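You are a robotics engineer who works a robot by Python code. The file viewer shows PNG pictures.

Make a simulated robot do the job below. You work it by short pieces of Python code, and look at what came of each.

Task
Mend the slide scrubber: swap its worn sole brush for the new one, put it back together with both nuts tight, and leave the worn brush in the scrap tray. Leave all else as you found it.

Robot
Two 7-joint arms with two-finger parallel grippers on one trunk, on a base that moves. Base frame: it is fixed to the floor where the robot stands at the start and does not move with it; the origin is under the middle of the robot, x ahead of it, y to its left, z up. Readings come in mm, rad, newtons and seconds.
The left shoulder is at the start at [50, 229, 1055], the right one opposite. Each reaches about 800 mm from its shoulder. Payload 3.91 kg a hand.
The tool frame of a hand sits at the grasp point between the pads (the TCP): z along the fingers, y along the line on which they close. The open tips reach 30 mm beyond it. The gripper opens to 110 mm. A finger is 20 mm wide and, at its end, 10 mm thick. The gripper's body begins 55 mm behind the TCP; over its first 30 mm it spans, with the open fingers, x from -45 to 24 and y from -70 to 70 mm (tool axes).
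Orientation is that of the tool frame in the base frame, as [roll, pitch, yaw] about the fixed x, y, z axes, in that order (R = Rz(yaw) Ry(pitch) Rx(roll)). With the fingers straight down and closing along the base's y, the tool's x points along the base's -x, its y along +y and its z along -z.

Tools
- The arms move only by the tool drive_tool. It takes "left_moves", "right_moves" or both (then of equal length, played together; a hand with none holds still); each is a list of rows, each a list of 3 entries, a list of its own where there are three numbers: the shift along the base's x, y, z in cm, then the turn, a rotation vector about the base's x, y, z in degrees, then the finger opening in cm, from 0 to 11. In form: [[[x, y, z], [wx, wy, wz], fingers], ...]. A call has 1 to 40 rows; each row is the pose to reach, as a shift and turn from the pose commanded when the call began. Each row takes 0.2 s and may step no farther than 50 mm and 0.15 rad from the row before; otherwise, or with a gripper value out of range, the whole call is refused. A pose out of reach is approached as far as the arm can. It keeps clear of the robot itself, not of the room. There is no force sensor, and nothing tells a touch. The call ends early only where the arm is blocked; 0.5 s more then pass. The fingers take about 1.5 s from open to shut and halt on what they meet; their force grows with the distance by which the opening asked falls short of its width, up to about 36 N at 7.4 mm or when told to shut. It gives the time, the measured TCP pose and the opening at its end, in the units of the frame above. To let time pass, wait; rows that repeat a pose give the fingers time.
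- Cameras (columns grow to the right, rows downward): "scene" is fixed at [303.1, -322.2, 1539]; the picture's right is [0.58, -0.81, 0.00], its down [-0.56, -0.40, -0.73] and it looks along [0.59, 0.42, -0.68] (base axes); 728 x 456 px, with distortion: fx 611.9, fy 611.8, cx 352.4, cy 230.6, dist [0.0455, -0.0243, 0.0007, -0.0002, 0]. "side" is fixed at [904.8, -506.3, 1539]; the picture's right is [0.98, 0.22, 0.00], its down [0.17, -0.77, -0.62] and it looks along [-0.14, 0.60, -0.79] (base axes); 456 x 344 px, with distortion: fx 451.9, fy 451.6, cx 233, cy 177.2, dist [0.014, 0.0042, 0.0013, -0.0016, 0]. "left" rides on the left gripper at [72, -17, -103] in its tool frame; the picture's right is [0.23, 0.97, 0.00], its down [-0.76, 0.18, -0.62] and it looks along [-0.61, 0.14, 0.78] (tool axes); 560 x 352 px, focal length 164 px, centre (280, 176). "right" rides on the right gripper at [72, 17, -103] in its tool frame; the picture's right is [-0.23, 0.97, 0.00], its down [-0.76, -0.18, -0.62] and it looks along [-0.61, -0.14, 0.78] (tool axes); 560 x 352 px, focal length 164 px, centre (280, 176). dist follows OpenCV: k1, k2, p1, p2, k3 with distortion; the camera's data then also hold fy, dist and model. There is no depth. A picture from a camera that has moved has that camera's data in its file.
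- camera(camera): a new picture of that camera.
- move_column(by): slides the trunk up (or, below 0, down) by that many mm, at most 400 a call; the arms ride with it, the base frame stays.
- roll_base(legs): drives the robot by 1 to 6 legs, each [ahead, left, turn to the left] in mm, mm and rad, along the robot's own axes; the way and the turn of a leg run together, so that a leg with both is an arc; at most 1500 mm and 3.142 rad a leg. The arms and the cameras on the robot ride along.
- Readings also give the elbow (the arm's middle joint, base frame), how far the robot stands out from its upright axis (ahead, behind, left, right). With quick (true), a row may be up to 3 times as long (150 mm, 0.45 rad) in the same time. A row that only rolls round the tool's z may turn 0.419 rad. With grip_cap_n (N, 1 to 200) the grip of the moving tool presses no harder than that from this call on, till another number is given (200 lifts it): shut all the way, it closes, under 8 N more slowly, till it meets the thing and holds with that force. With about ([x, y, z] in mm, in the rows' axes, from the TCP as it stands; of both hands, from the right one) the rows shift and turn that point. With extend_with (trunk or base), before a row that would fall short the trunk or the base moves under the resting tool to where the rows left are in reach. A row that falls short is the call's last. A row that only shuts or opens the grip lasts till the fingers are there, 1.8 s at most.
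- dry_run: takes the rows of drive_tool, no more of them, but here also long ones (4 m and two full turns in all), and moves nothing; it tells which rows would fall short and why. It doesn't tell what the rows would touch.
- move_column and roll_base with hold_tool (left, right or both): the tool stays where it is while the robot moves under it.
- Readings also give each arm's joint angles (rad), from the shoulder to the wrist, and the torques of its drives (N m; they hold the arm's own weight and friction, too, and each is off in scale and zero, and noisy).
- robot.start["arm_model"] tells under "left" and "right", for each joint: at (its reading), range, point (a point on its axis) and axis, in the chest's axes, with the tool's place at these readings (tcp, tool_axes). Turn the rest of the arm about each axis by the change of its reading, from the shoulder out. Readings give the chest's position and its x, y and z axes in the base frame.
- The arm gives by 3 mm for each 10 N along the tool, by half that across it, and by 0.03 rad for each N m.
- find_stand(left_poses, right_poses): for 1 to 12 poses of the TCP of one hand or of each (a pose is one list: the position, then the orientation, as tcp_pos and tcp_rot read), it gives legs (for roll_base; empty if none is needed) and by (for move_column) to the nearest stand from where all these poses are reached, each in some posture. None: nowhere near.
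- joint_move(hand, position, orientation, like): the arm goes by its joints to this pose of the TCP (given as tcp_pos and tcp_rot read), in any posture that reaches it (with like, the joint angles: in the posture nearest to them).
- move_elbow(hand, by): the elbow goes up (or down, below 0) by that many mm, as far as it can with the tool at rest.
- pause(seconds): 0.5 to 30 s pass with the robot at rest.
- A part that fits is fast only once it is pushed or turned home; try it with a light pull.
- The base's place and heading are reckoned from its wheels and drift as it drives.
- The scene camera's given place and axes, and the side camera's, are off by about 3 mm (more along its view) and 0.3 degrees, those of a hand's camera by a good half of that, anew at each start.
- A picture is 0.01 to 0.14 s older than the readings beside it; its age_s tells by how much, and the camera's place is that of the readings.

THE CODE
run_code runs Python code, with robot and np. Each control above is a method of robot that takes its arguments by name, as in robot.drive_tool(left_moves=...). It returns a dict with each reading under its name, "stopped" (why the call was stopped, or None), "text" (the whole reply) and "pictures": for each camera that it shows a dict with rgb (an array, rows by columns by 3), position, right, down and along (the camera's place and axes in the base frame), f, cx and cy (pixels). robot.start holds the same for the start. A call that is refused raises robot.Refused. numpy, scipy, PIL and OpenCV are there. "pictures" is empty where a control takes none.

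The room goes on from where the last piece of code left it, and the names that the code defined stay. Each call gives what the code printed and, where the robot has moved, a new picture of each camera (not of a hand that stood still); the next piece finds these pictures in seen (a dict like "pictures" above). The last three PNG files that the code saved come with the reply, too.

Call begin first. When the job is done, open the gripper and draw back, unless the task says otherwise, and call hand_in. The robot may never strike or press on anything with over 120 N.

Request:
begin()

```text
The code runs in /workdir/runs/start0.
time: 0.0
left_tcp_pos: [506.6, 182.4, 1084.8]
left_tcp_rot: [-3.14, 0.001, 3.141]
left_opening: 109.8
left_joint angles: [2.023, 0.548, -1.576, 1.304, -1.248, 1.888, -2.335]
left_joint torques: [14.1, -1.37, 5.23, -1.54, 0.17, 0.01, -0.09]
left_elbow: [297.1, 372.3, 1175.8]
right_tcp_pos: [319.6, -149.8, 997.8]
right_tcp_rot: [-3.141, 0.001, -3.142]
right_opening: 109.9
right_joint angles: [1.733, 0.784, -1.243, 2.208, -1.204, 1.848, -1.646]
right_joint torques: [12.87, 0.01, 4.93, -1.44, -0.09, 0.05, -0.02]
right_elbow: [279.8, -434.4, 1099.2]
trunk travel left (down, up): [-275.0, 228.0]
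robot x, y, heading: [2.4, 0.0, 0.003]
stands out: [555.0, 295.0, 436.0, 501.0]
chest position: [0.1, 0.2, 1053.8]
chest axes: [[1.0, 0.0, 0.0], [0.0, 1.0, 0.0], [0.0, 0.0, 1.0]]
at 0 s; pictures: scene, right, left, side
```

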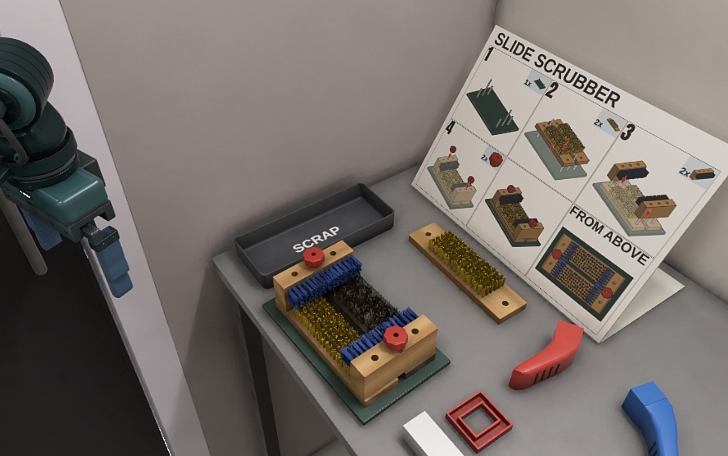

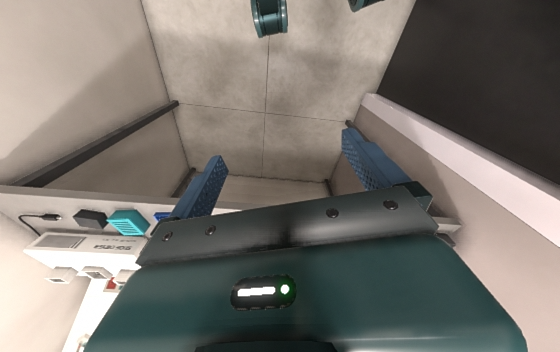

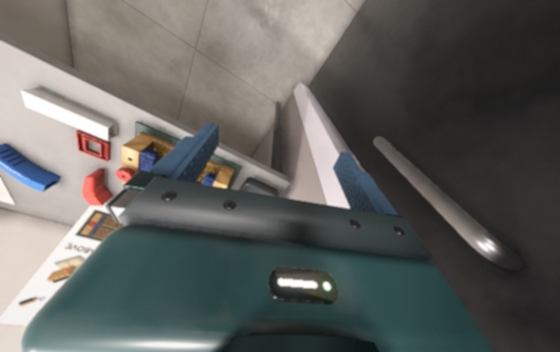

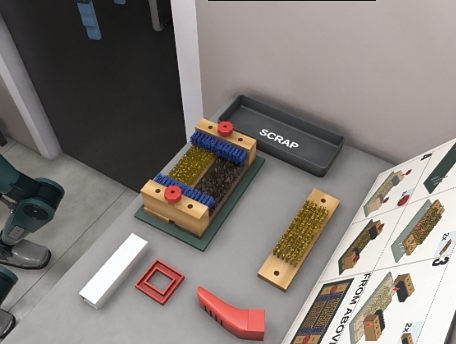

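```python
from PIL import Image
import cv2, os
print(robot.start.keys())
P=robot.start['pictures']
for k,v in P.items():
    print(k,{a:(b if a!='rgb' else b.shape) for a,b in v.items()})
def crop(p,box,s,name):
    im=Image.fromarray(p['rgb'] if isinstance(p,dict) else p).crop(box)
    im=im.resize((int(im.width*s),int(im.height*s)),Image.LANCZOS); im.save(name)
crop(P['scene'],(400,10,728,350),3.5,'a.png')
crop(P['scene'],(220,170,540,440),4,'b.png')
crop(P['side'],(110,80,360,310),5,'c.png')
print(robot.start['arm_model'])
```

```text
dict_keys(['stopped', 'text', 'time', 'left_tcp_pos', 'left_tcp_rot', 'left_opening', 'left_joint angles', 'left_joint torques', 'left_elbow', 'right_tcp_pos', 'right_tcp_rot', 'right_opening', 'right_joint angles', 'right_joint torques', 'right_elbow', 'trunk travel left (down, up)', 'robot x, y, heading', 'stands out', 'chest position', 'chest axes', 'pictures', 'arm_model'])
scene {'position': array([ 303.1, -322.2, 1539. ]), 'right': array([ 0.581 , -0.8139,  0.    ]), 'down': array([-0.5571, -0.3977, -0.7291]), 'along': array([ 0.5934,  0.4236, -0.6845]), 'f': 611.9, 'cx': 352.4, 'cy': 230.6, 'fy': 611.8, 'dist': array([ 0.0455, -0.0243,  0.0007, -0.0002,  0.    ]), 'model': 'radial', 'age_s': 0.108, 'rgb': (456, 728, 3)}
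right {'position': array([ 247.6, -132.3, 1101.5]), 'right': array([2.280e-01, 9.736e-01, 1.000e-04]), 'down': array([ 0.761 , -0.1782,  0.6238]), 'along': array([ 0.6074, -0.1422, -0.7816]), 'f': 164.1, 'cx': 280.0, 'cy': 176.0, 'age_s': 0.095, 'rgb': (352, 560, 3)}
left {'position': array([ 434.6,  165. , 1187.4]), 'right': array([-0.227 ,  0.9739, -0.    ]), 'down': array([0.7623, 0.1777, 0.6223]), 'along': array([ 0.606 ,  0.1412, -0.7828]), 'f': 164.1, 'cx': 280.0, 'cy': 176.0, 'age_s': 0.113, 'rgb': (352, 560, 3)}
side {'position': array([ 904.8, -506.3, 1539. ]), 'right': array([0.9754, 0.2205, 0.    ]), 'down': array([ 0.1732, -0.7663, -0.6187]), 'along': array([-0.1364,  0.6035, -0.7856]), 'f': 451.9, 'cx': 233.0, 'cy': 177.2, 'fy': 451.6, 'dist': array([ 0.014 ,  0.0042,  0.0013, -0.0016,  0.    ]), 'model': 'radial', 'age_s': 0.096, 'rgb': (344, 456, 3)}
{'left': {'at': [2.02319, 0.54856, -1.57656, 1.30376, -1.24791, 1.88932, -2.33455], 'range': [[-1.15192, 2.96706], [-0.40143, 2.56563], [-2.56563, 2.56563], [0.03491, 2.51327], [-2.86234, 2.86234], [-2.00713, 2.00713], [-3.00197, 3.00197]], 'point': [[50.0, 164.6, 0.0], [50.0, 229.0, 0.0], [121.4, 277.5, 34.7], [297.3, 373.6, 120.1], [372.7, 322.4, 156.2], [506.8, 182.6, 220.1], [506.8, 182.5, 165.1]], 'axis': [[0.0, -1.0, 0.0], [-0.4372, 0.0, 0.8994], [-0.7674, -0.5215, -0.373], [0.4344, 0.005, -0.9007], [-0.6574, 0.6854, -0.3133], [0.7218, 0.6921, -0.0003], [0.0001, 0.0004, 1.0]], 'slides': [False, False, False, False, False, False, False], 'tcp': [506.8, 182.5, 30.1], 'tool_axes': [[-1.0, -0.0007, 0.0001], [-0.0007, 1.0, -0.0004], [-0.0001, -0.0004, -1.0]]}, 'right': {'at': [1.73241, 0.78295, -1.24285, 2.20819, -1.2041, 1.84813, -1.64532], 'range': [[-1.15192, 2.96706], [-0.40143, 2.56563], [-2.56563, 2.56563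], [0.03491, 2.51327], [-2.86234, 2.86234], [-2.00713, 2.00713], [-3.00197, 3.00197]], 'point': [[50.0, -164.6, 0.0], [50.0, -229.0, 0.0], [115.1, -294.6, 10.6], [279.0, -434.3, 43.9], [304.4, -345.5, 77.1], [319.0, -149.9, 133.0], [319.0, -149.9, 78.0]], 'axis': [[0.0, -1.0, 0.0], [0.161, 0.0, -0.987], [0.6995, -0.7054, 0.1141], [-0.3767, -0.2283, 0.8978], [0.0717, 0.9591, 0.274], [-0.9972, 0.0746, 0.0], [0.0, 0.0001, -1.0]], 'slides': [False, False, False, False, False, False, False], 'tcp': [319.0, -149.9, -57.0], 'tool_axes': [[-1.0, 0.0001, 0.0], [0.0001, 1.0, 0.0001], [0.0, 0.0001, -1.0]]}}
at 0 s; pictures: a.png, b.png, c.png
```

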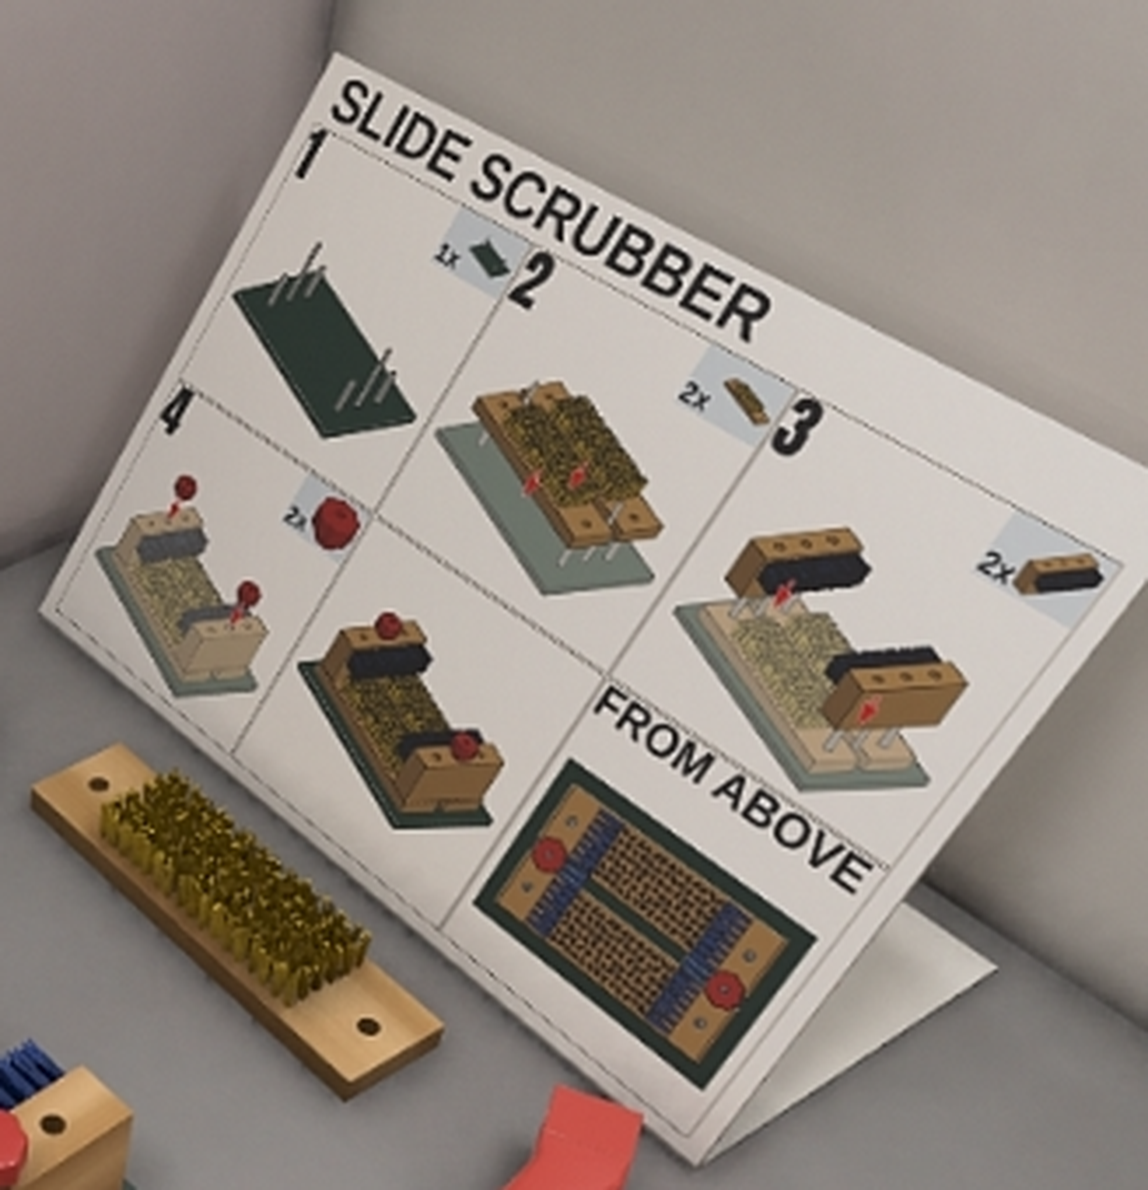

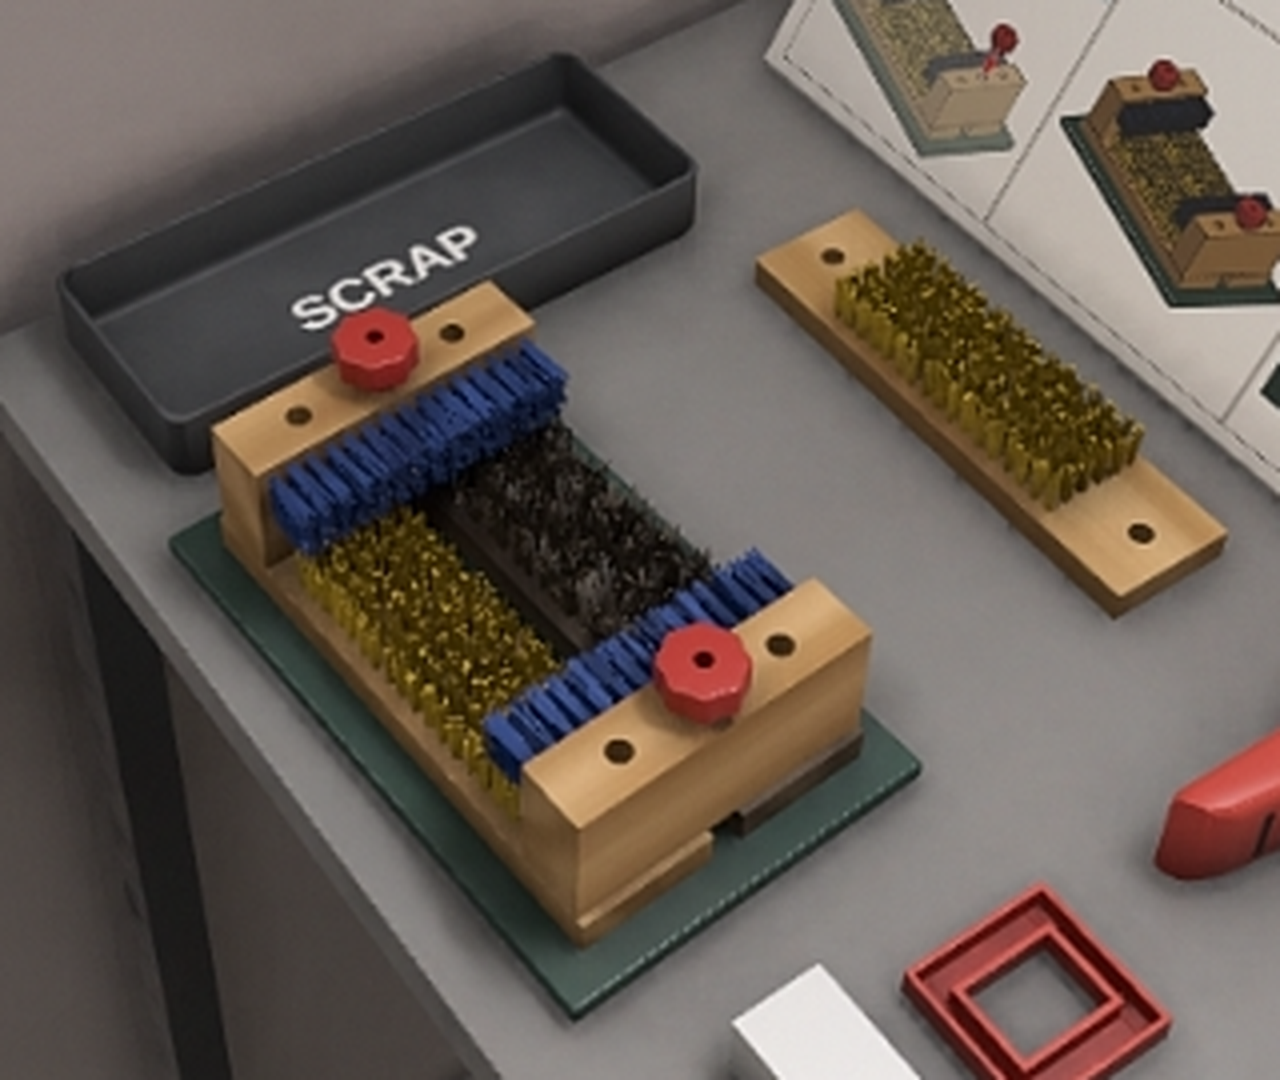

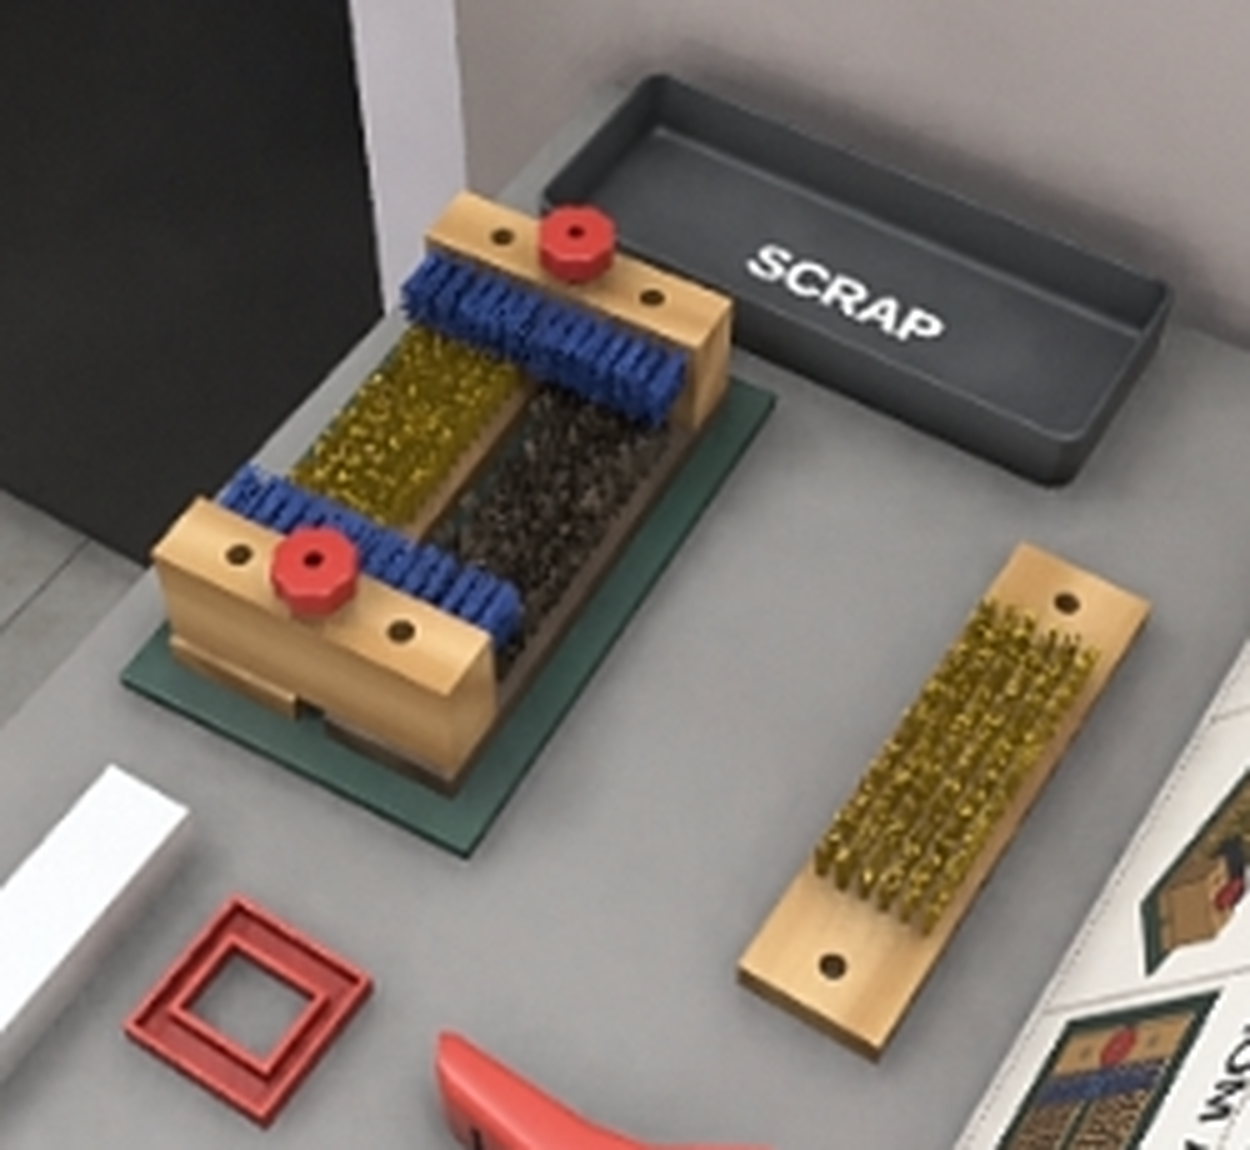

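```python
from scipy.spatial.transform import Rotation as Rot
def K(p):
    return np.array([[p['f'],0,p['cx']],[0,p.get('fy',p['f']),p['cy']],[0,0,1.]])
def Rc(p):
    R=np.array([p['right'],p['down'],p['along']],float)
    u,s,vt=np.linalg.svd(R); return u@vt
def ray(p,uv):
    d=np.array(p.get('dist',np.zeros(5)),float)
    n=cv2.undistortPoints(np.array([[uv]],float),K(p),d)[0,0]
    v=Rc(p).T@np.array([n[0],n[1],1]); return np.array(p['position'],float),v/np.linalg.norm(v)
def proj(p,X):
    X=np.atleast_2d(np.array(X,float))
    R=Rc(p); Y=(X-np.array(p['position']))@R.T
    d=np.array(p.get('dist',np.zeros(5)),float)
    uv,_=cv2.projectPoints(Y,np.zeros(3),np.zeros(3),K(p),d); return uv[:,0,:]
def tri(obs):
    A=np.zeros((3,3));b=np.zeros(3);rs=[]
    for p,uv in obs:
        o,v=ray(p,uv);M=np.eye(3)-np.outer(v,v);A+=M;b+=M@o;rs.append((o,M))
    X=np.linalg.solve(A,b)
    return X,[round(float(np.linalg.norm(M@(X-o))),1) for o,M in rs]
def onz(p,uv,z):
    o,v=ray(p,uv); return o+v*(z-o[2])/v[2]
np.set_printoptions(precision=1,suppress=True)
def B(u,v): return (220+(u+.5)/4-.5,170+(v+.5)/4-.5)
def C(u,v): return (110+(u+.5)/5-.5,80+(v+.5)/5-.5)
pts={'nutL':((374,337),(576,232)),'nutR':((704,659),(313,559)),
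'Lh1':((298,415),(502,236)),'Lh2':((451,332),(651,297)),
'Rh1':((619,751),(238,554)),'Rh2':((780,645),(401,631)),
'newL':((832,257),(1067,603)),'newR':((1141,533),(832,966)),
'plate_nr':((577,1012),(123,680)),'plate_fr':((920,766),(468,850)),
'Rb_top_nr':((579,828),(153,553)),'Rb_top_fr':((872,632),(447,695)),'Rb_top_ni':((522,768),(200,497)),'Rb_top_fi':((815,578),(491,636)),
'Lb_ni':((254,474),(427,238)),'Lb_no':((212,428),(467,192)),'Lb_fi':((535,322),(697,345)),'Lb_fo':((491,281),(731,297)),
'new_nl':((756,262),(1024,542)),'new_fl':((857,209),(1151,603)),'new_nr':((1119,597),(739,969)),'new_fr':((1227,534),(878,1047)),
'tray_nl':((65,275),(657,75)),'tray_fl':((567,55),(1165,283)),'tray_fr':((693,170),(1060,440)),
'sq1':((1041,885),(372,985)),'sq2':((904,977),(236,899)),'white':((820,965),(189,810)),'white2':((733,1022),(111,765))}
W={}
for k,(a,b) in pts.items():
    X,e=tri([(P['scene'],B(*a)),(P['side'],C(*b))]);W[k]=X;print(k,X,e)
```

```text
nutL [758.   70.6 935.1] [1.9, 1.9]
nutR [708.  -96.6 935.2] [2.2, 2.2]
Lh1 [726.4  80.  916.9] [1.6, 1.6]
Lh2 [789.   60.8 917.5] [1.6, 1.6]
Rh1 [676.3 -87.3 916.5] [2.2, 2.2]
Rh2 [ 739.4 -106.   916.3] [2.4, 2.4]
newL [959.8  -1.8 857.9] [2.2, 2.2]
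newR [ 898.9 -165.4  858.1] [2.5, 2.5]
plate_nr [ 629.3 -105.2  849.5] [2.2, 2.2]
plate_fr [ 769.7 -146.9  850.7] [3.1, 3.1]
Rb_top_nr [647.4 -92.5 915.4] [2.1, 2.1]
Rb_top_fr [ 761.  -126.9  916. ] [2.5, 2.5]
Rb_top_ni [654.9 -66.1 915.3] [2.4, 2.4]
Rb_top_fi [ 769.2 -101.2  916.2] [2.4, 2.4]
Lb_ni [697.9  75.6 914.6] [1.0, 1.0]
Lb_no [706.3 102.2 914.5] [1.9, 1.9]
Lb_fi [810.6  39.7 918.1] [2.3, 2.3]
Lb_fo [818.3  65.  918.7] [2.6, 2.6]
new_nl [941.1  23.  856.6] [2.9, 2.9]
new_fl [989.7   4.1 859. ] [2.3, 2.3]
new_nr [ 869.3 -171.5  855.6] [2.2, 2.2]
new_fr [ 917.8 -190.   856.9] [3.0, 3.0]
tray_nl [756.8 225.  879.2] [1.5, 1.5]
tray_fl [980.  143.7 882.4] [3.0, 3.0]
tray_fr [948.3  57.9 880.7] [0.7, 0.7]
sq1 [ 752.  -201.1  850.3] [2.1, 2.1]
sq2 [ 698.  -181.1  850.2] [2.4, 2.4]
white [ 676.8 -161.5  867.8] [2.9, 2.9]
white2 [ 645.  -150.4  868.2] [2.5, 2.5]
at 0 s; pictures: none, as the robot has not moved
```

```python
S=P['scene'];D=P['side']
for uv in [(213,258),(260,322),(300,377),(358,455),(236,248),(410,168),(728,312),(660,266)]:
    print('scene',uv,onz(S,uv,845))
for uv in [(10,335),(60,285),(110,230),(135,200),(233,96),(350,150),(395,165)]:
    print('side',uv,onz(D,uv,845))
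print('floor door',[onz(D,uv,0) for uv in [(140,193),(62,152),(45,160)]])
L=P['left'];R=P['right']
print('left floor',[onz(L,uv,0) for uv in [(310,83),(363,0),(297,84),(278,103)]])
print('right floor',[onz(R,uv,0) for uv in [(365,95),(415,0),(176,103),(350,124),(193,172),(328,180),(268,35),(365,8)]])
print('right table',[onz(R,uv,845) for uv in [(0,185),(170,205),(455,222)]])
print('left table',[onz(L,uv,845) for uv in [(0,42),(135,110),(290,180)]])
print('handle',tri([(S,(42,272)),(L,(378,141))]),tri([(D,(158,27)),(L,(378,141))]))
crop(L,(0,0,560,352),2.3,'a.png');crop(R,(0,0,560,352),2.3,'b.png');crop(D,(0,0,456,344),2.5,'c.png')
```

```text
scene (213, 258) [725.6 249.6 845. ]
scene (260, 322) [673.1 103.9 845. ]
scene (300, 377) [635.4  -0.2 845. ]
scene (358, 455) [ 592.1 -124.1  845. ]
scene (236, 248) [763.  235.7 845. ]
scene (410, 168) [1105.3  118.9  845. ]
scene (728, 312) [1079.2 -430.2  845. ]
scene (660, 266) [1116.3 -326.4  845. ]
side (10, 335) [ 520.7 -346.4  845. ]
side (60, 285) [ 557.5 -254.9  845. ]
side (110, 230) [ 596.6 -138.7  845. ]
side (135, 200) [616.9 -66.9 845. ]
side (233, 96) [732.4 256.6 845. ]
side (350, 150) [1002.9  149.2  845. ]
side (395, 165) [1093.   128.6  845. ]
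floor door [array([274.2, 507. ,   0. ]), array([-147.9,  647.6,    0. ]), array([-200. ,  587.2,    0. ])]
left floor [array([573.2, 393.6,   0. ]), array([167.3, 527.9,   0. ]), array([597.4, 314.5,   0. ]), array([736.8, 221.4,   0. ])]
right floor [array([601.3, 322.8,   0. ]), array([231.5, 513.1,   0. ]), array([ 376.9, -839.5,    0. ]), array([769. , 238.5,   0. ]), array([  894.5, -1036.4,     0. ]), array([1243.1,   66.5,    0. ]), array([ 194.8, -182.7,    0. ]), array([206. , 290.1,   0. ])]
right table [array([ 336.9, -754.5,  845. ]), array([ 472.6, -448. ,  845. ]), array([697.4, 225.5, 845. ])]
left table [array([ 533. , -276.8,  845. ]), array([600.3, -97.1, 845. ]), array([707. , 256.4, 845. ])]
handle (array([532.9, 381.2, 898.6]), [1.1, 1.1]) (array([525.7, 366.9, 920.4]), [1.9, 1.9])
at 0 s; pictures: a.png, b.png, c.png
```

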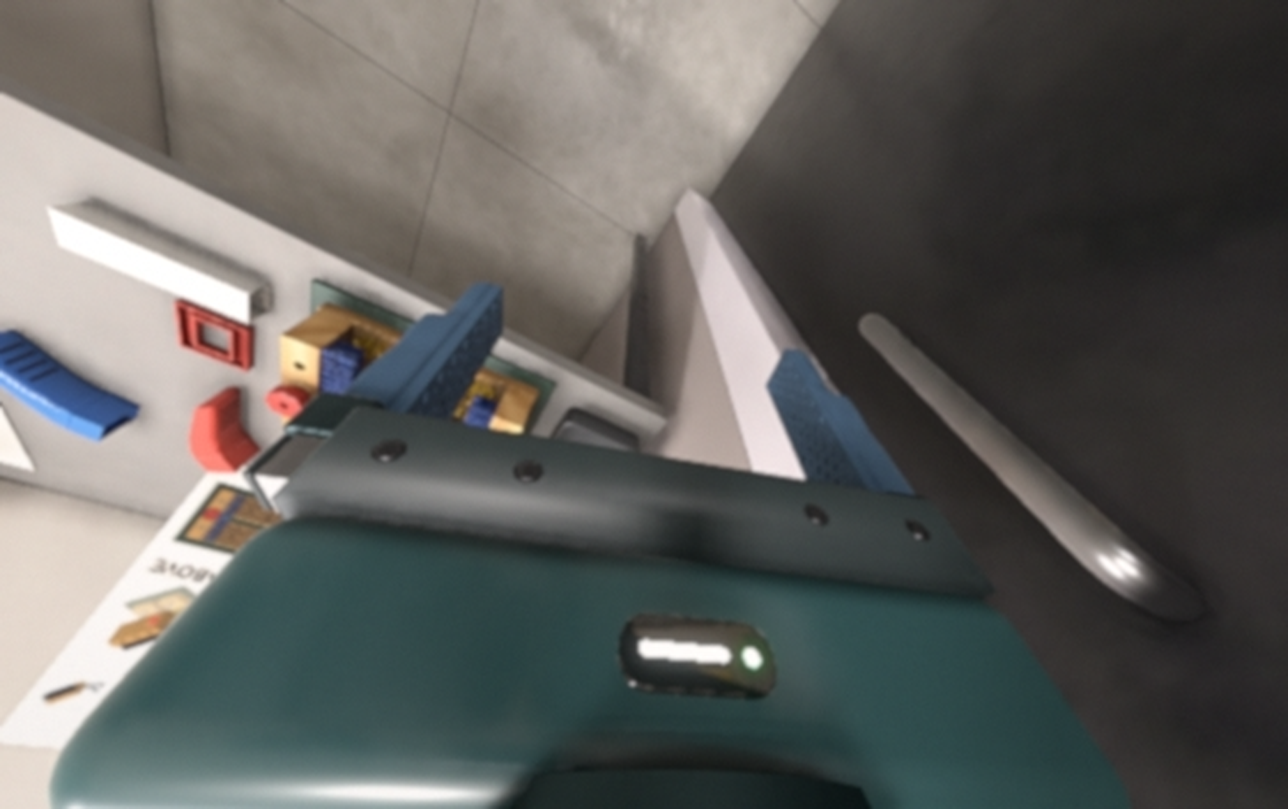

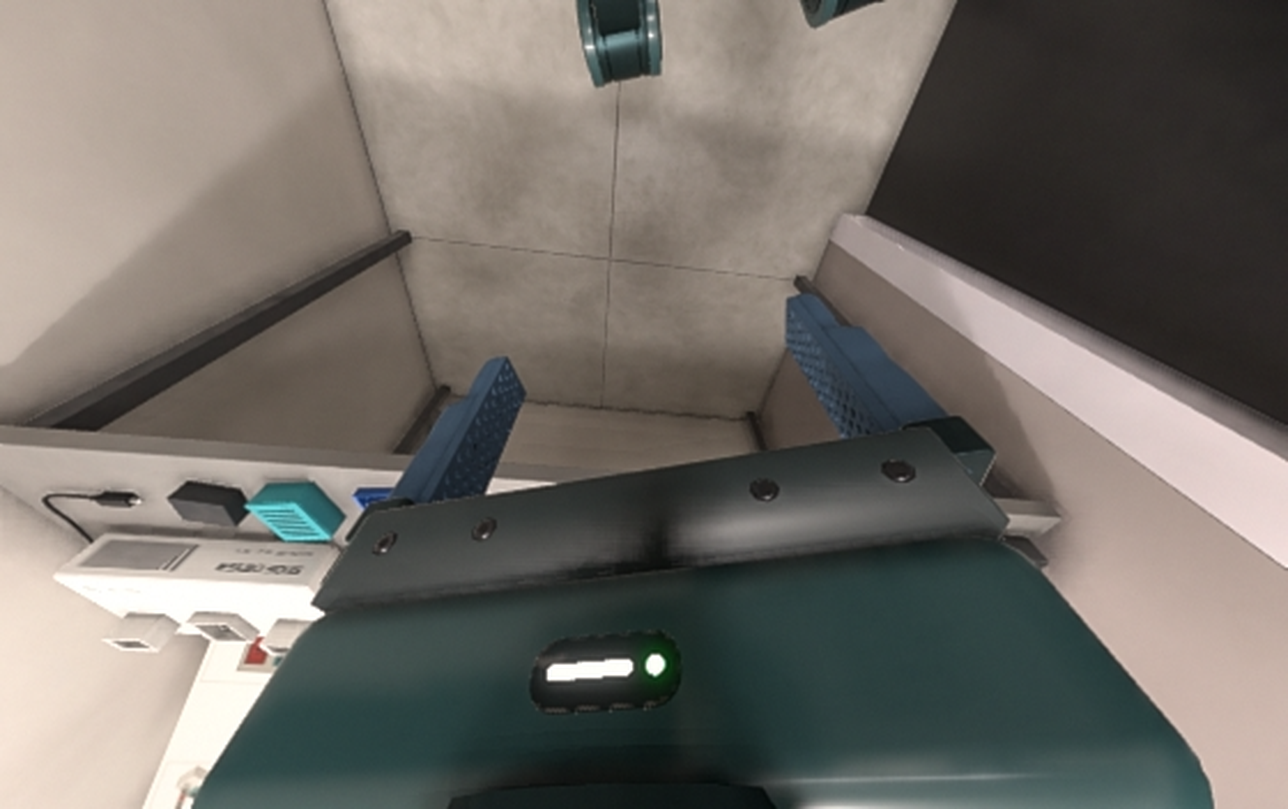

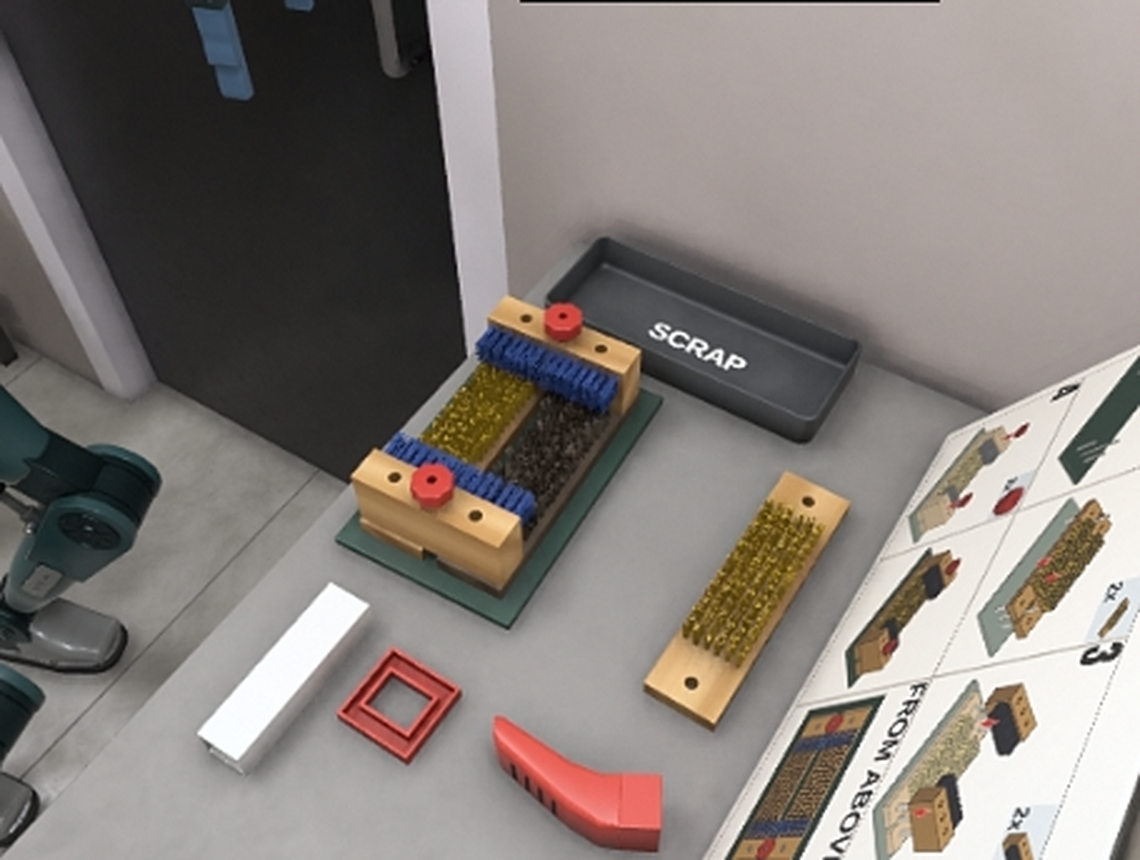

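```python
import time
TH=np.radians(19.3)
def uv2xy(u,v): return np.array([u*np.cos(TH)+v*np.sin(TH),-u*np.sin(TH)+v*np.cos(TH)])
def xy2uv(x,y): return np.array([x*np.cos(TH)-y*np.sin(TH),x*np.sin(TH)+y*np.cos(TH)])
def ortho(p,z,u0,u1,v0,v1,s,grid=50):
    us=np.arange(u1,u0,-1/s);vs=np.arange(v1,v0,-1/s)
    U,V=np.meshgrid(us,vs,indexing='ij')
    x,y=uv2xy(U,V);X=np.stack([x.ravel(),y.ravel(),np.full(x.size,z)],1)
    uv=proj(p,X).astype(np.float32).reshape(*U.shape,2)
    im=cv2.remap(p['rgb'],uv[...,0],uv[...,1],cv2.INTER_CUBIC).copy()
    if grid:
        for u in np.arange(np.ceil(u0/grid)*grid,u1,grid):
            r=int((u1-u)*s);cv2.line(im,(0,r),(im.shape[1],r),(0,255,255),1);cv2.putText(im,str(int(u)),(2,r-2),0,0.4,(255,255,0),1)
        for v in np.arange(np.ceil(v0/grid)*grid,v1,grid):
            c=int((v1-v)*s);cv2.line(im,(c,0),(c,im.shape[0]),(0,255,255),1);cv2.putText(im,str(int(v)),(c+2,12),0,0.4,(255,255,0),1)
    return im
Image.fromarray(ortho(S,845,560,1200,-250,520,1.5)).save('a.png')
Image.fromarray(ortho(D,845,560,1200,-250,520,1.5)).save('b.png')
for k in W: print(k,xy2uv(*W[k][:2]),W[k][2].round(1))
```

```text
nutL [692.1 317.1] 935.1
nutR [700.1 142.9] 935.2
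Lh1 [659.2 315.6] 916.9
Lh2 [724.6 318.2] 917.5
Rh1 [667.1 141.2] 916.5
Rh2 [732.9 144.4] 916.3
newL [906.4 315.5] 857.9
newR [903.1 141. ] 858.1
plate_nr [628.7 108.7] 849.5
plate_fr [775.  115.8] 850.7
Rb_top_nr [641.6 126.7] 915.4
Rb_top_fr [760.2 131.7] 916.0
Rb_top_ni [640.  154.1] 915.3
Rb_top_fi [759.4 158.7] 916.2
Lb_ni [633.7 302. ] 914.6
Lb_no [632.9 329.9] 914.5
Lb_fi [751.9 305.4] 918.1
Lb_fo [750.8 331.8] 918.7
new_nl [880.6 332.7] 856.6
new_fl [932.8 331. ] 859.0
new_nr [877.2 125.4] 855.6
new_fr [929. 124.] 856.9
tray_nl [639.9 462.5] 879.2
tray_fl [877.4 459.5] 882.4
tray_fr [875.8 368.1] 880.7
sq1 [776.2  58.8] 850.3
sq2 [718.6  59.8] 850.2
white [692.2  71.3] 867.8
white2 [658.5  71.2] 868.2
at 0 s; pictures: a.png, b.png
```

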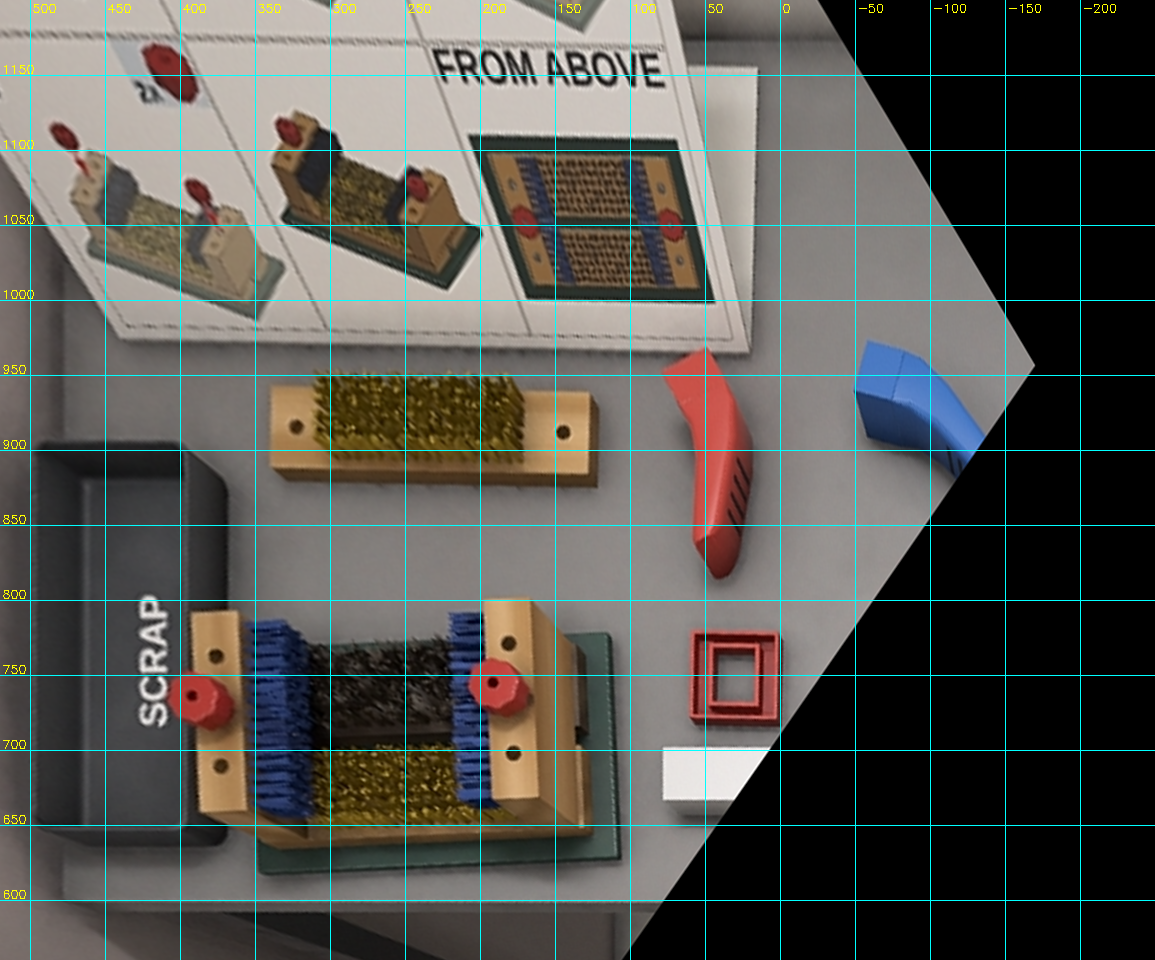

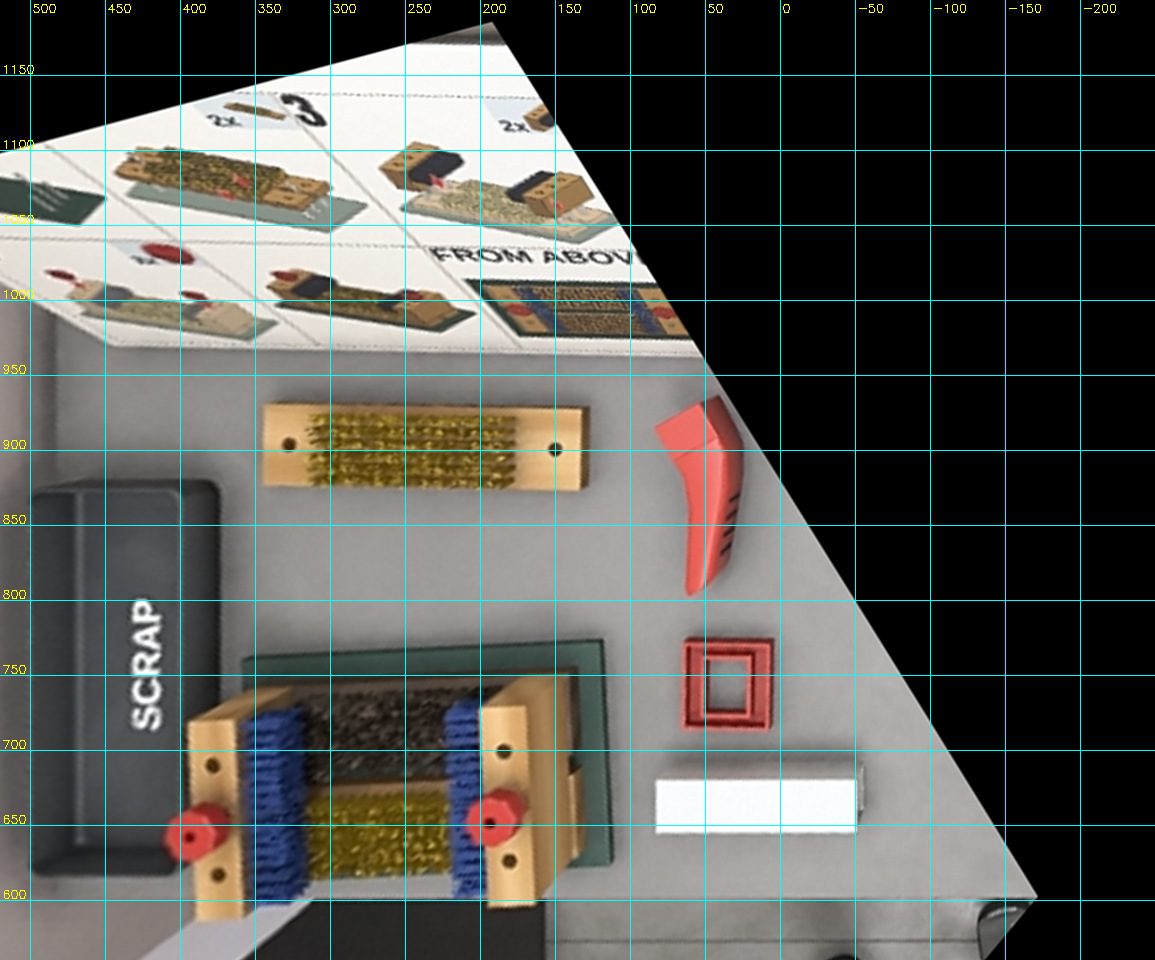

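```python
AM=robot.start['arm_model']
def fk(hand,q,chest=np.array([0,0,1054.]),Rch=np.eye(3)):
    m=AM[hand];Rr=np.eye(3);t=np.zeros(3);pts=[];axs=[]
    for i in range(7):
        p=np.array(m['point'][i]);a=np.array(m['axis'][i]);a=a/np.linalg.norm(a)
        pts.append(Rr@p+t);axs.append(Rr@a)
        Ri=Rot.from_rotvec(a*(q[i]-m['at'][i])).as_matrix()
        t=Rr@(p-Ri@p)+t;Rr=Rr@Ri
    tcp=Rr@np.array(m['tcp'])+t;Rt=Rr@np.array(m['tool_axes']).T
    return Rch@tcp+chest,Rch@Rt,np.array(pts)@Rch.T+chest,np.array(axs)@Rch.T
print(fk('left',robot.start['left_joint angles']))
def Rdown(yaw_deg):
    # yaw 0: tool x along -x, y along +y
    return Rot.from_euler('z',yaw_deg,degrees=True).as_matrix()@np.diag([-1.,1,-1])
def rpy(R): return list(Rot.from_matrix(R).as_euler('xyz'))
def pose(u,v,z,yaw):
    return list(uv2xy(u,v))+[z]+rpy(Rdown(yaw-19.3))
rp=[pose(692,317,950,0),pose(700,143,950,0),pose(905,228,880,90),pose(905,228,1000,90),pose(728,230,880,90),pose(760,408,890,0),pose(760,408,1000,0)]
r=robot.find_stand(right_poses=rp);print(r['text'])
r=robot.find_stand(left_poses=rp);print(r['text'])
r=robot.find_stand(right_poses=rp[:5]);print(r['text'])
```

```text
(array([ 506.9,  182. , 1084.1]), array([[-1.,  0.,  0.],
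       [ 0.,  1., -0.],
       [-0., -0., -1.]]), array([[  50. ,  164.6, 1054. ],
       [  50. ,  229. , 1054. ],
       [ 121.4,  277.5, 1088.7],
       [ 297.4,  373.4, 1174.1],
       [ 372.7,  322.2, 1210.2],
       [ 506.7,  182.3, 1274.1],
       [ 506.8,  182.1, 1219.1]]), array([[ 0. , -1. ,  0. ],
       [-0.4,  0. ,  0.9],
       [-0.8, -0.5, -0.4],
       [ 0.4,  0. , -0.9],
       [-0.7,  0.7, -0.3],
       [ 0.7,  0.7, -0. ],
       [-0. ,  0. ,  1. ]]))
legs: [[375.0, 75.0, 0.0], [0.0, 0.0, 0.262]]
by: 0.0
legs: [[375.0, -150.0, 0.0], [0.0, 0.0, -0.262]]
by: 0.0
legs: [[450.0, 0.0, 0.0]]
by: 0.0
at 0 s; pictures: scene, side
```

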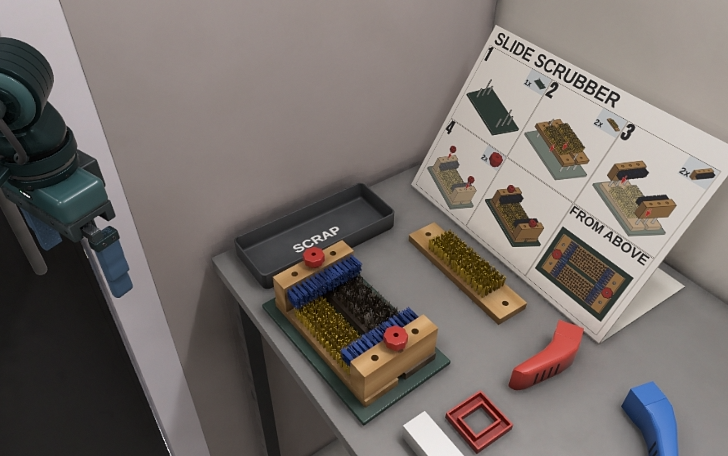

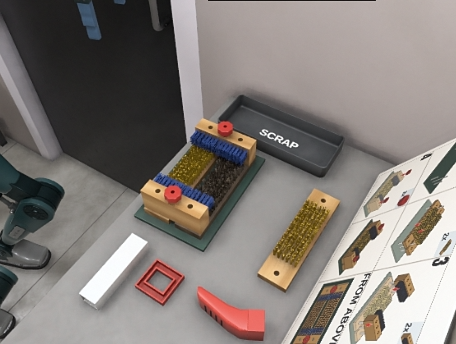

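```python
def show(r):
    for h in ('left','right'):
        p=np.array(r[h+'_tcp_pos']);e=np.array(r[h+'_elbow'])
        R=Rot.from_euler('xyz',r[h+'_tcp_rot']).as_matrix()
        print(h,'uvz',xy2uv(*p[:2]).round(1),round(p[2],1),'open',r[h+'_opening'],'elbow',xy2uv(*e[:2]).round(0),round(e[2]),'q',list(np.round(r[h+'_joint angles'],2)),'tq',r[h+'_joint torques'])
    print('t',r['time'],'stopped',r['stopped'])
r=robot.move_column(by=120);print(r['text'])
r=robot.roll_base(legs=[[0,0,-0.34]]);print(r['text'])
```

```text
time: 2.1
left_tcp_pos: [507.1, 182.9, 1204.1]
left_tcp_rot: [-3.14, 0.001, -3.141]
left_opening: 109.8
left_joint angles: [2.023, 0.55, -1.578, 1.304, -1.248, 1.888, -2.334]
left_joint torques: [14.77, -1.4, 5.48, -2.02, 0.23, 0.16, -0.07]
left_elbow: [297.1, 374.9, 1291.9]
right_tcp_pos: [319.4, -149.2, 1117.0]
right_tcp_rot: [-3.141, 0.001, -3.142]
right_opening: 109.9
right_joint angles: [1.73, 0.784, -1.241, 2.21, -1.206, 1.848, -1.646]
right_joint torques: [13.56, -0.55, 5.18, -1.71, 0.01, 0.11, -0.03]
right_elbow: [280.0, -435.4, 1219.4]
trunk travel left (down, up): [-395.0, 108.0]
robot x, y, heading: [2.4, 0.0, 0.003]
stands out: [555.0, 295.0, 436.0, 501.0]
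chest position: [-0.3, -0.0, 1173.8]
chest axes: [[1.0, 0.0, -0.0002], [0.0, 1.0, 0.0], [0.0002, 0.0, 1.0]]
time: 3.4
left_tcp_pos: [538.3, 0.6, 1205.4]
left_tcp_rot: [3.14, -0.002, 2.799]
left_opening: 109.8
left_joint angles: [2.025, 0.548, -1.578, 1.302, -1.248, 1.89, -2.335]
left_joint torques: [14.6, 0.09, 5.35, -1.58, 0.09, 0.07, 0.04]
left_elbow: [406.9, 250.0, 1295.2]
right_tcp_pos: [249.0, -250.5, 1118.1]
right_tcp_rot: [3.138, 0.0, 2.799]
right_opening: 109.9
right_joint angles: [1.73, 0.784, -1.239, 2.21, -1.206, 1.848, -1.646]
right_joint torques: [12.71, -0.18, 4.91, -1.44, -0.08, 0.03, -0.03]
right_elbow: [116.7, -501.7, 1218.8]
trunk travel left (down, up): [-395.0, 108.0]
robot x, y, heading: [-2.8, 1.3, -0.343]
stands out: [555.0, 295.0, 435.0, 502.0]
chest position: [1.3, 0.1, 1174.8]
chest axes: [[0.9417, -0.3366, 0.0], [0.3366, 0.9417, 0.0008], [-0.0003, -0.0007, 1.0]]
at 3 s; pictures: scene, right, left, side
```

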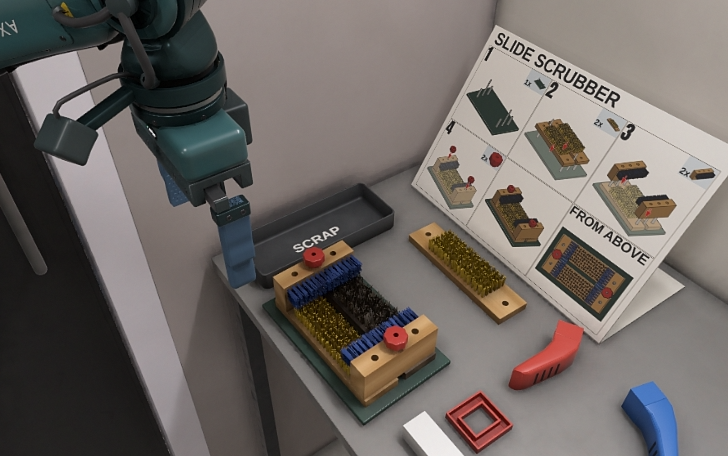

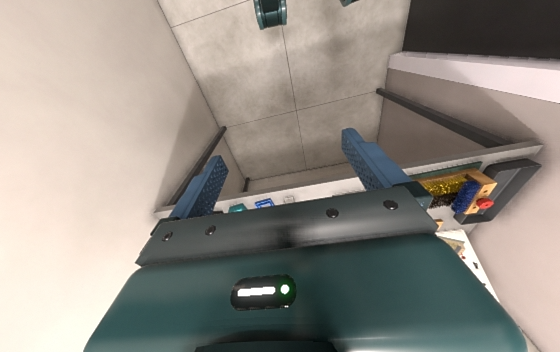

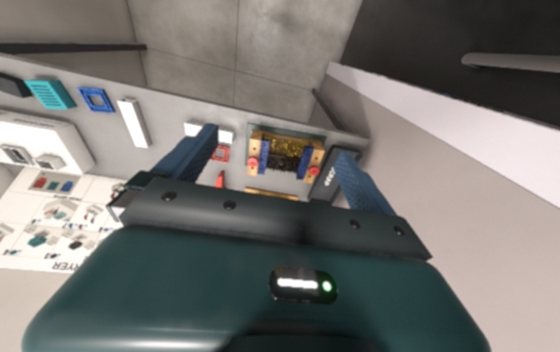

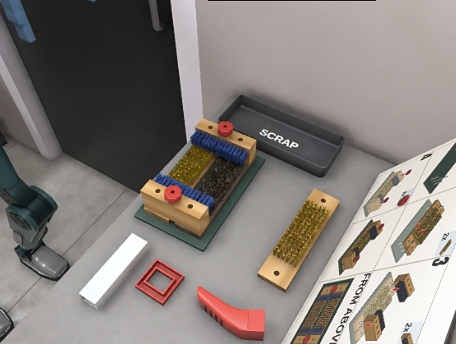

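```python
RZ=Rot.from_euler('z',-TH).as_matrix()   # room -> base
def b2r(p): return RZ.T@np.array(p,float)
def r2b(p): return RZ@np.array(p,float)
LAST=r
CMD={};OPEN={'left':11.,'right':11.}
def meas(h,r=None):
    r=r or LAST
    return b2r(r[h+'_tcp_pos']),RZ.T@Rot.from_euler('xyz',r[h+'_tcp_rot']).as_matrix()
def sync(h=None):
    for k in ([h] if h else ['left','right']): CMD[k]=meas(k)
sync()
def mkrows(h,wps,mm=25,deg=6,ease=True):
    # wps: list of (pos,R,opening) in the room frame; None keeps
    p0,R0=CMD[h];p,R,o=p0,R0,OPEN[h];rows=[]
    for (p1,R1,o1) in wps:
        p1=p if p1 is None else np.array(p1,float);R1=R if R1 is None else R1;o1=o if o1 is None else o1
        w=Rot.from_matrix(R1@R.T).as_rotvec()
        n=int(max(1,np.ceil(np.linalg.norm(p1-p)/mm-1e-6),np.ceil(np.degrees(np.linalg.norm(w))/deg-1e-6)))
        for i in range(1,n+1):
            s=i/n
            pi=p+(p1-p)*s;Ri=Rot.from_rotvec(w*s).as_matrix()@R
            rows.append([list(map(float,RZ@(pi-p0)/10)),list(map(float,np.degrees(RZ@Rot.from_matrix(Ri@R0.T).as_rotvec()))),float(o+(o1-o)*s if (n>1) else o1)])
        p,R,o=p1,R1,o1
    return rows,(p,R,o)
def yawof(R): return np.degrees(np.arctan2(-R[0,1],R[1,1]))
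def st(h,r=None):
    r=r or LAST
    p,R=meas(h,r);e=b2r(r[h+'_elbow'])
    print(h,'p',p.round(1),'yaw %.1f'%yawof(R),'z',np.round(R[:,2],3).tolist(),'op',r[h+'_opening'],'elb',e.round(0),'q',[round(x,2) for x in r[h+'_joint angles']],'tq',r[h+'_joint torques'],'' if not r['stopped'] else 'STOP '+str(r['stopped']))
def path(h,wps,mm=25,deg=6,v=True,**kw):
    global LAST
    rows,(p,R,o)=mkrows(h,wps,mm,deg)
    r=robot.drive_tool(**{h+'_moves':rows},**kw);LAST=r
    if r['stopped']:
        print('STOPPED',r['stopped']);sync(h);OPEN[h]=o
    else:
        CMD[h]=(p,R);OPEN[h]=o
    if v: st(h)
    return r
def go(h,p=None,R=None,o=None,**kw): return path(h,[(p,R,o)],**kw)
def rel(h,d,**kw): return go(h,CMD[h][0]+np.array(d,float),**kw)
def dry(h,wps,mm=40,deg=8):
    rows,_=mkrows(h,wps,mm,deg);r=robot.dry_run(**{h+'_moves':rows});print(r['text'])
go('left',[370,150,1205],Rdown(0))
LAST=robot.move_elbow(hand='left',by=-150);st('left')
LAST=robot.move_elbow(hand='right',by=-100);st('right')
print(LAST['text'])
```

```text
left p [ 368.1  152.1 1204.8] yaw 0.2 z [0.001, -0.001, -1.0] op 109.8 elb [ 249.  417. 1322.] q [2.22, 0.73, -1.63, 1.88, -0.99, 1.77, -1.93] tq [10.95, -1.46, 4.95, -3.19, 0.24, -0.02, -0.07] 
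left p [ 369.2  151.7 1202.7] yaw 0.1 z [0.001, -0.003, -1.0] op 109.8 elb [ 290.  411. 1263.] q [1.89, 0.69, -1.22, 1.88, -1.13, 2.0, -1.8] tq [11.91, -1.48, 4.87, -1.89, 0.11, 0.09, -0.05] 
right p [ 318.2 -151.7 1117.8] yaw -0.3 z [0.001, 0.002, -1.0] op 109.9 elb [ 293. -421. 1181.] q [1.55, 0.72, -1.03, 2.2, -1.25, 2.0, -1.59] tq [13.31, 0.11, 4.75, -1.17, -0.06, 0.04, 0.02] 
time: 7.6
left_tcp_pos: [398.4, 20.9, 1203.2]
left_tcp_rot: [-3.141, 0.002, 2.806]
left_opening: 109.8
left_joint angles: [1.899, 0.682, -1.211, 1.864, -1.126, 2.012, -1.803]
left_joint torques: [11.05, -1.11, 5.29, -2.22, 0.2, 0.1, -0.16]
left_elbow: [408.7, 290.4, 1258.1]
right_tcp_pos: [250.2, -248.4, 1117.8]
right_tcp_rot: [3.14, 0.001, 2.799]
right_opening: 109.9
right_joint angles: [1.555, 0.717, -1.028, 2.201, -1.248, 2.0, -1.59]
right_joint torques: [13.31, 0.11, 4.75, -1.17, -0.06, 0.04, 0.02]
right_elbow: [137.2, -494.3, 1181.0]
right hand out of reach, approached as far as the arm can: row 1
trunk travel left (down, up): [-386.0, 117.0]
robot x, y, heading: [-2.7, 1.3, -0.343]
stands out: [413.0, 295.0, 477.0, 490.0]
chest position: [-0.2, -0.8, 1171.1]
chest axes: [[0.9417, -0.3366, 0.0001], [0.3366, 0.9417, 0.0], [-0.0001, 0.0, 1.0]]
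at 8 s; pictures: scene, left, side
```

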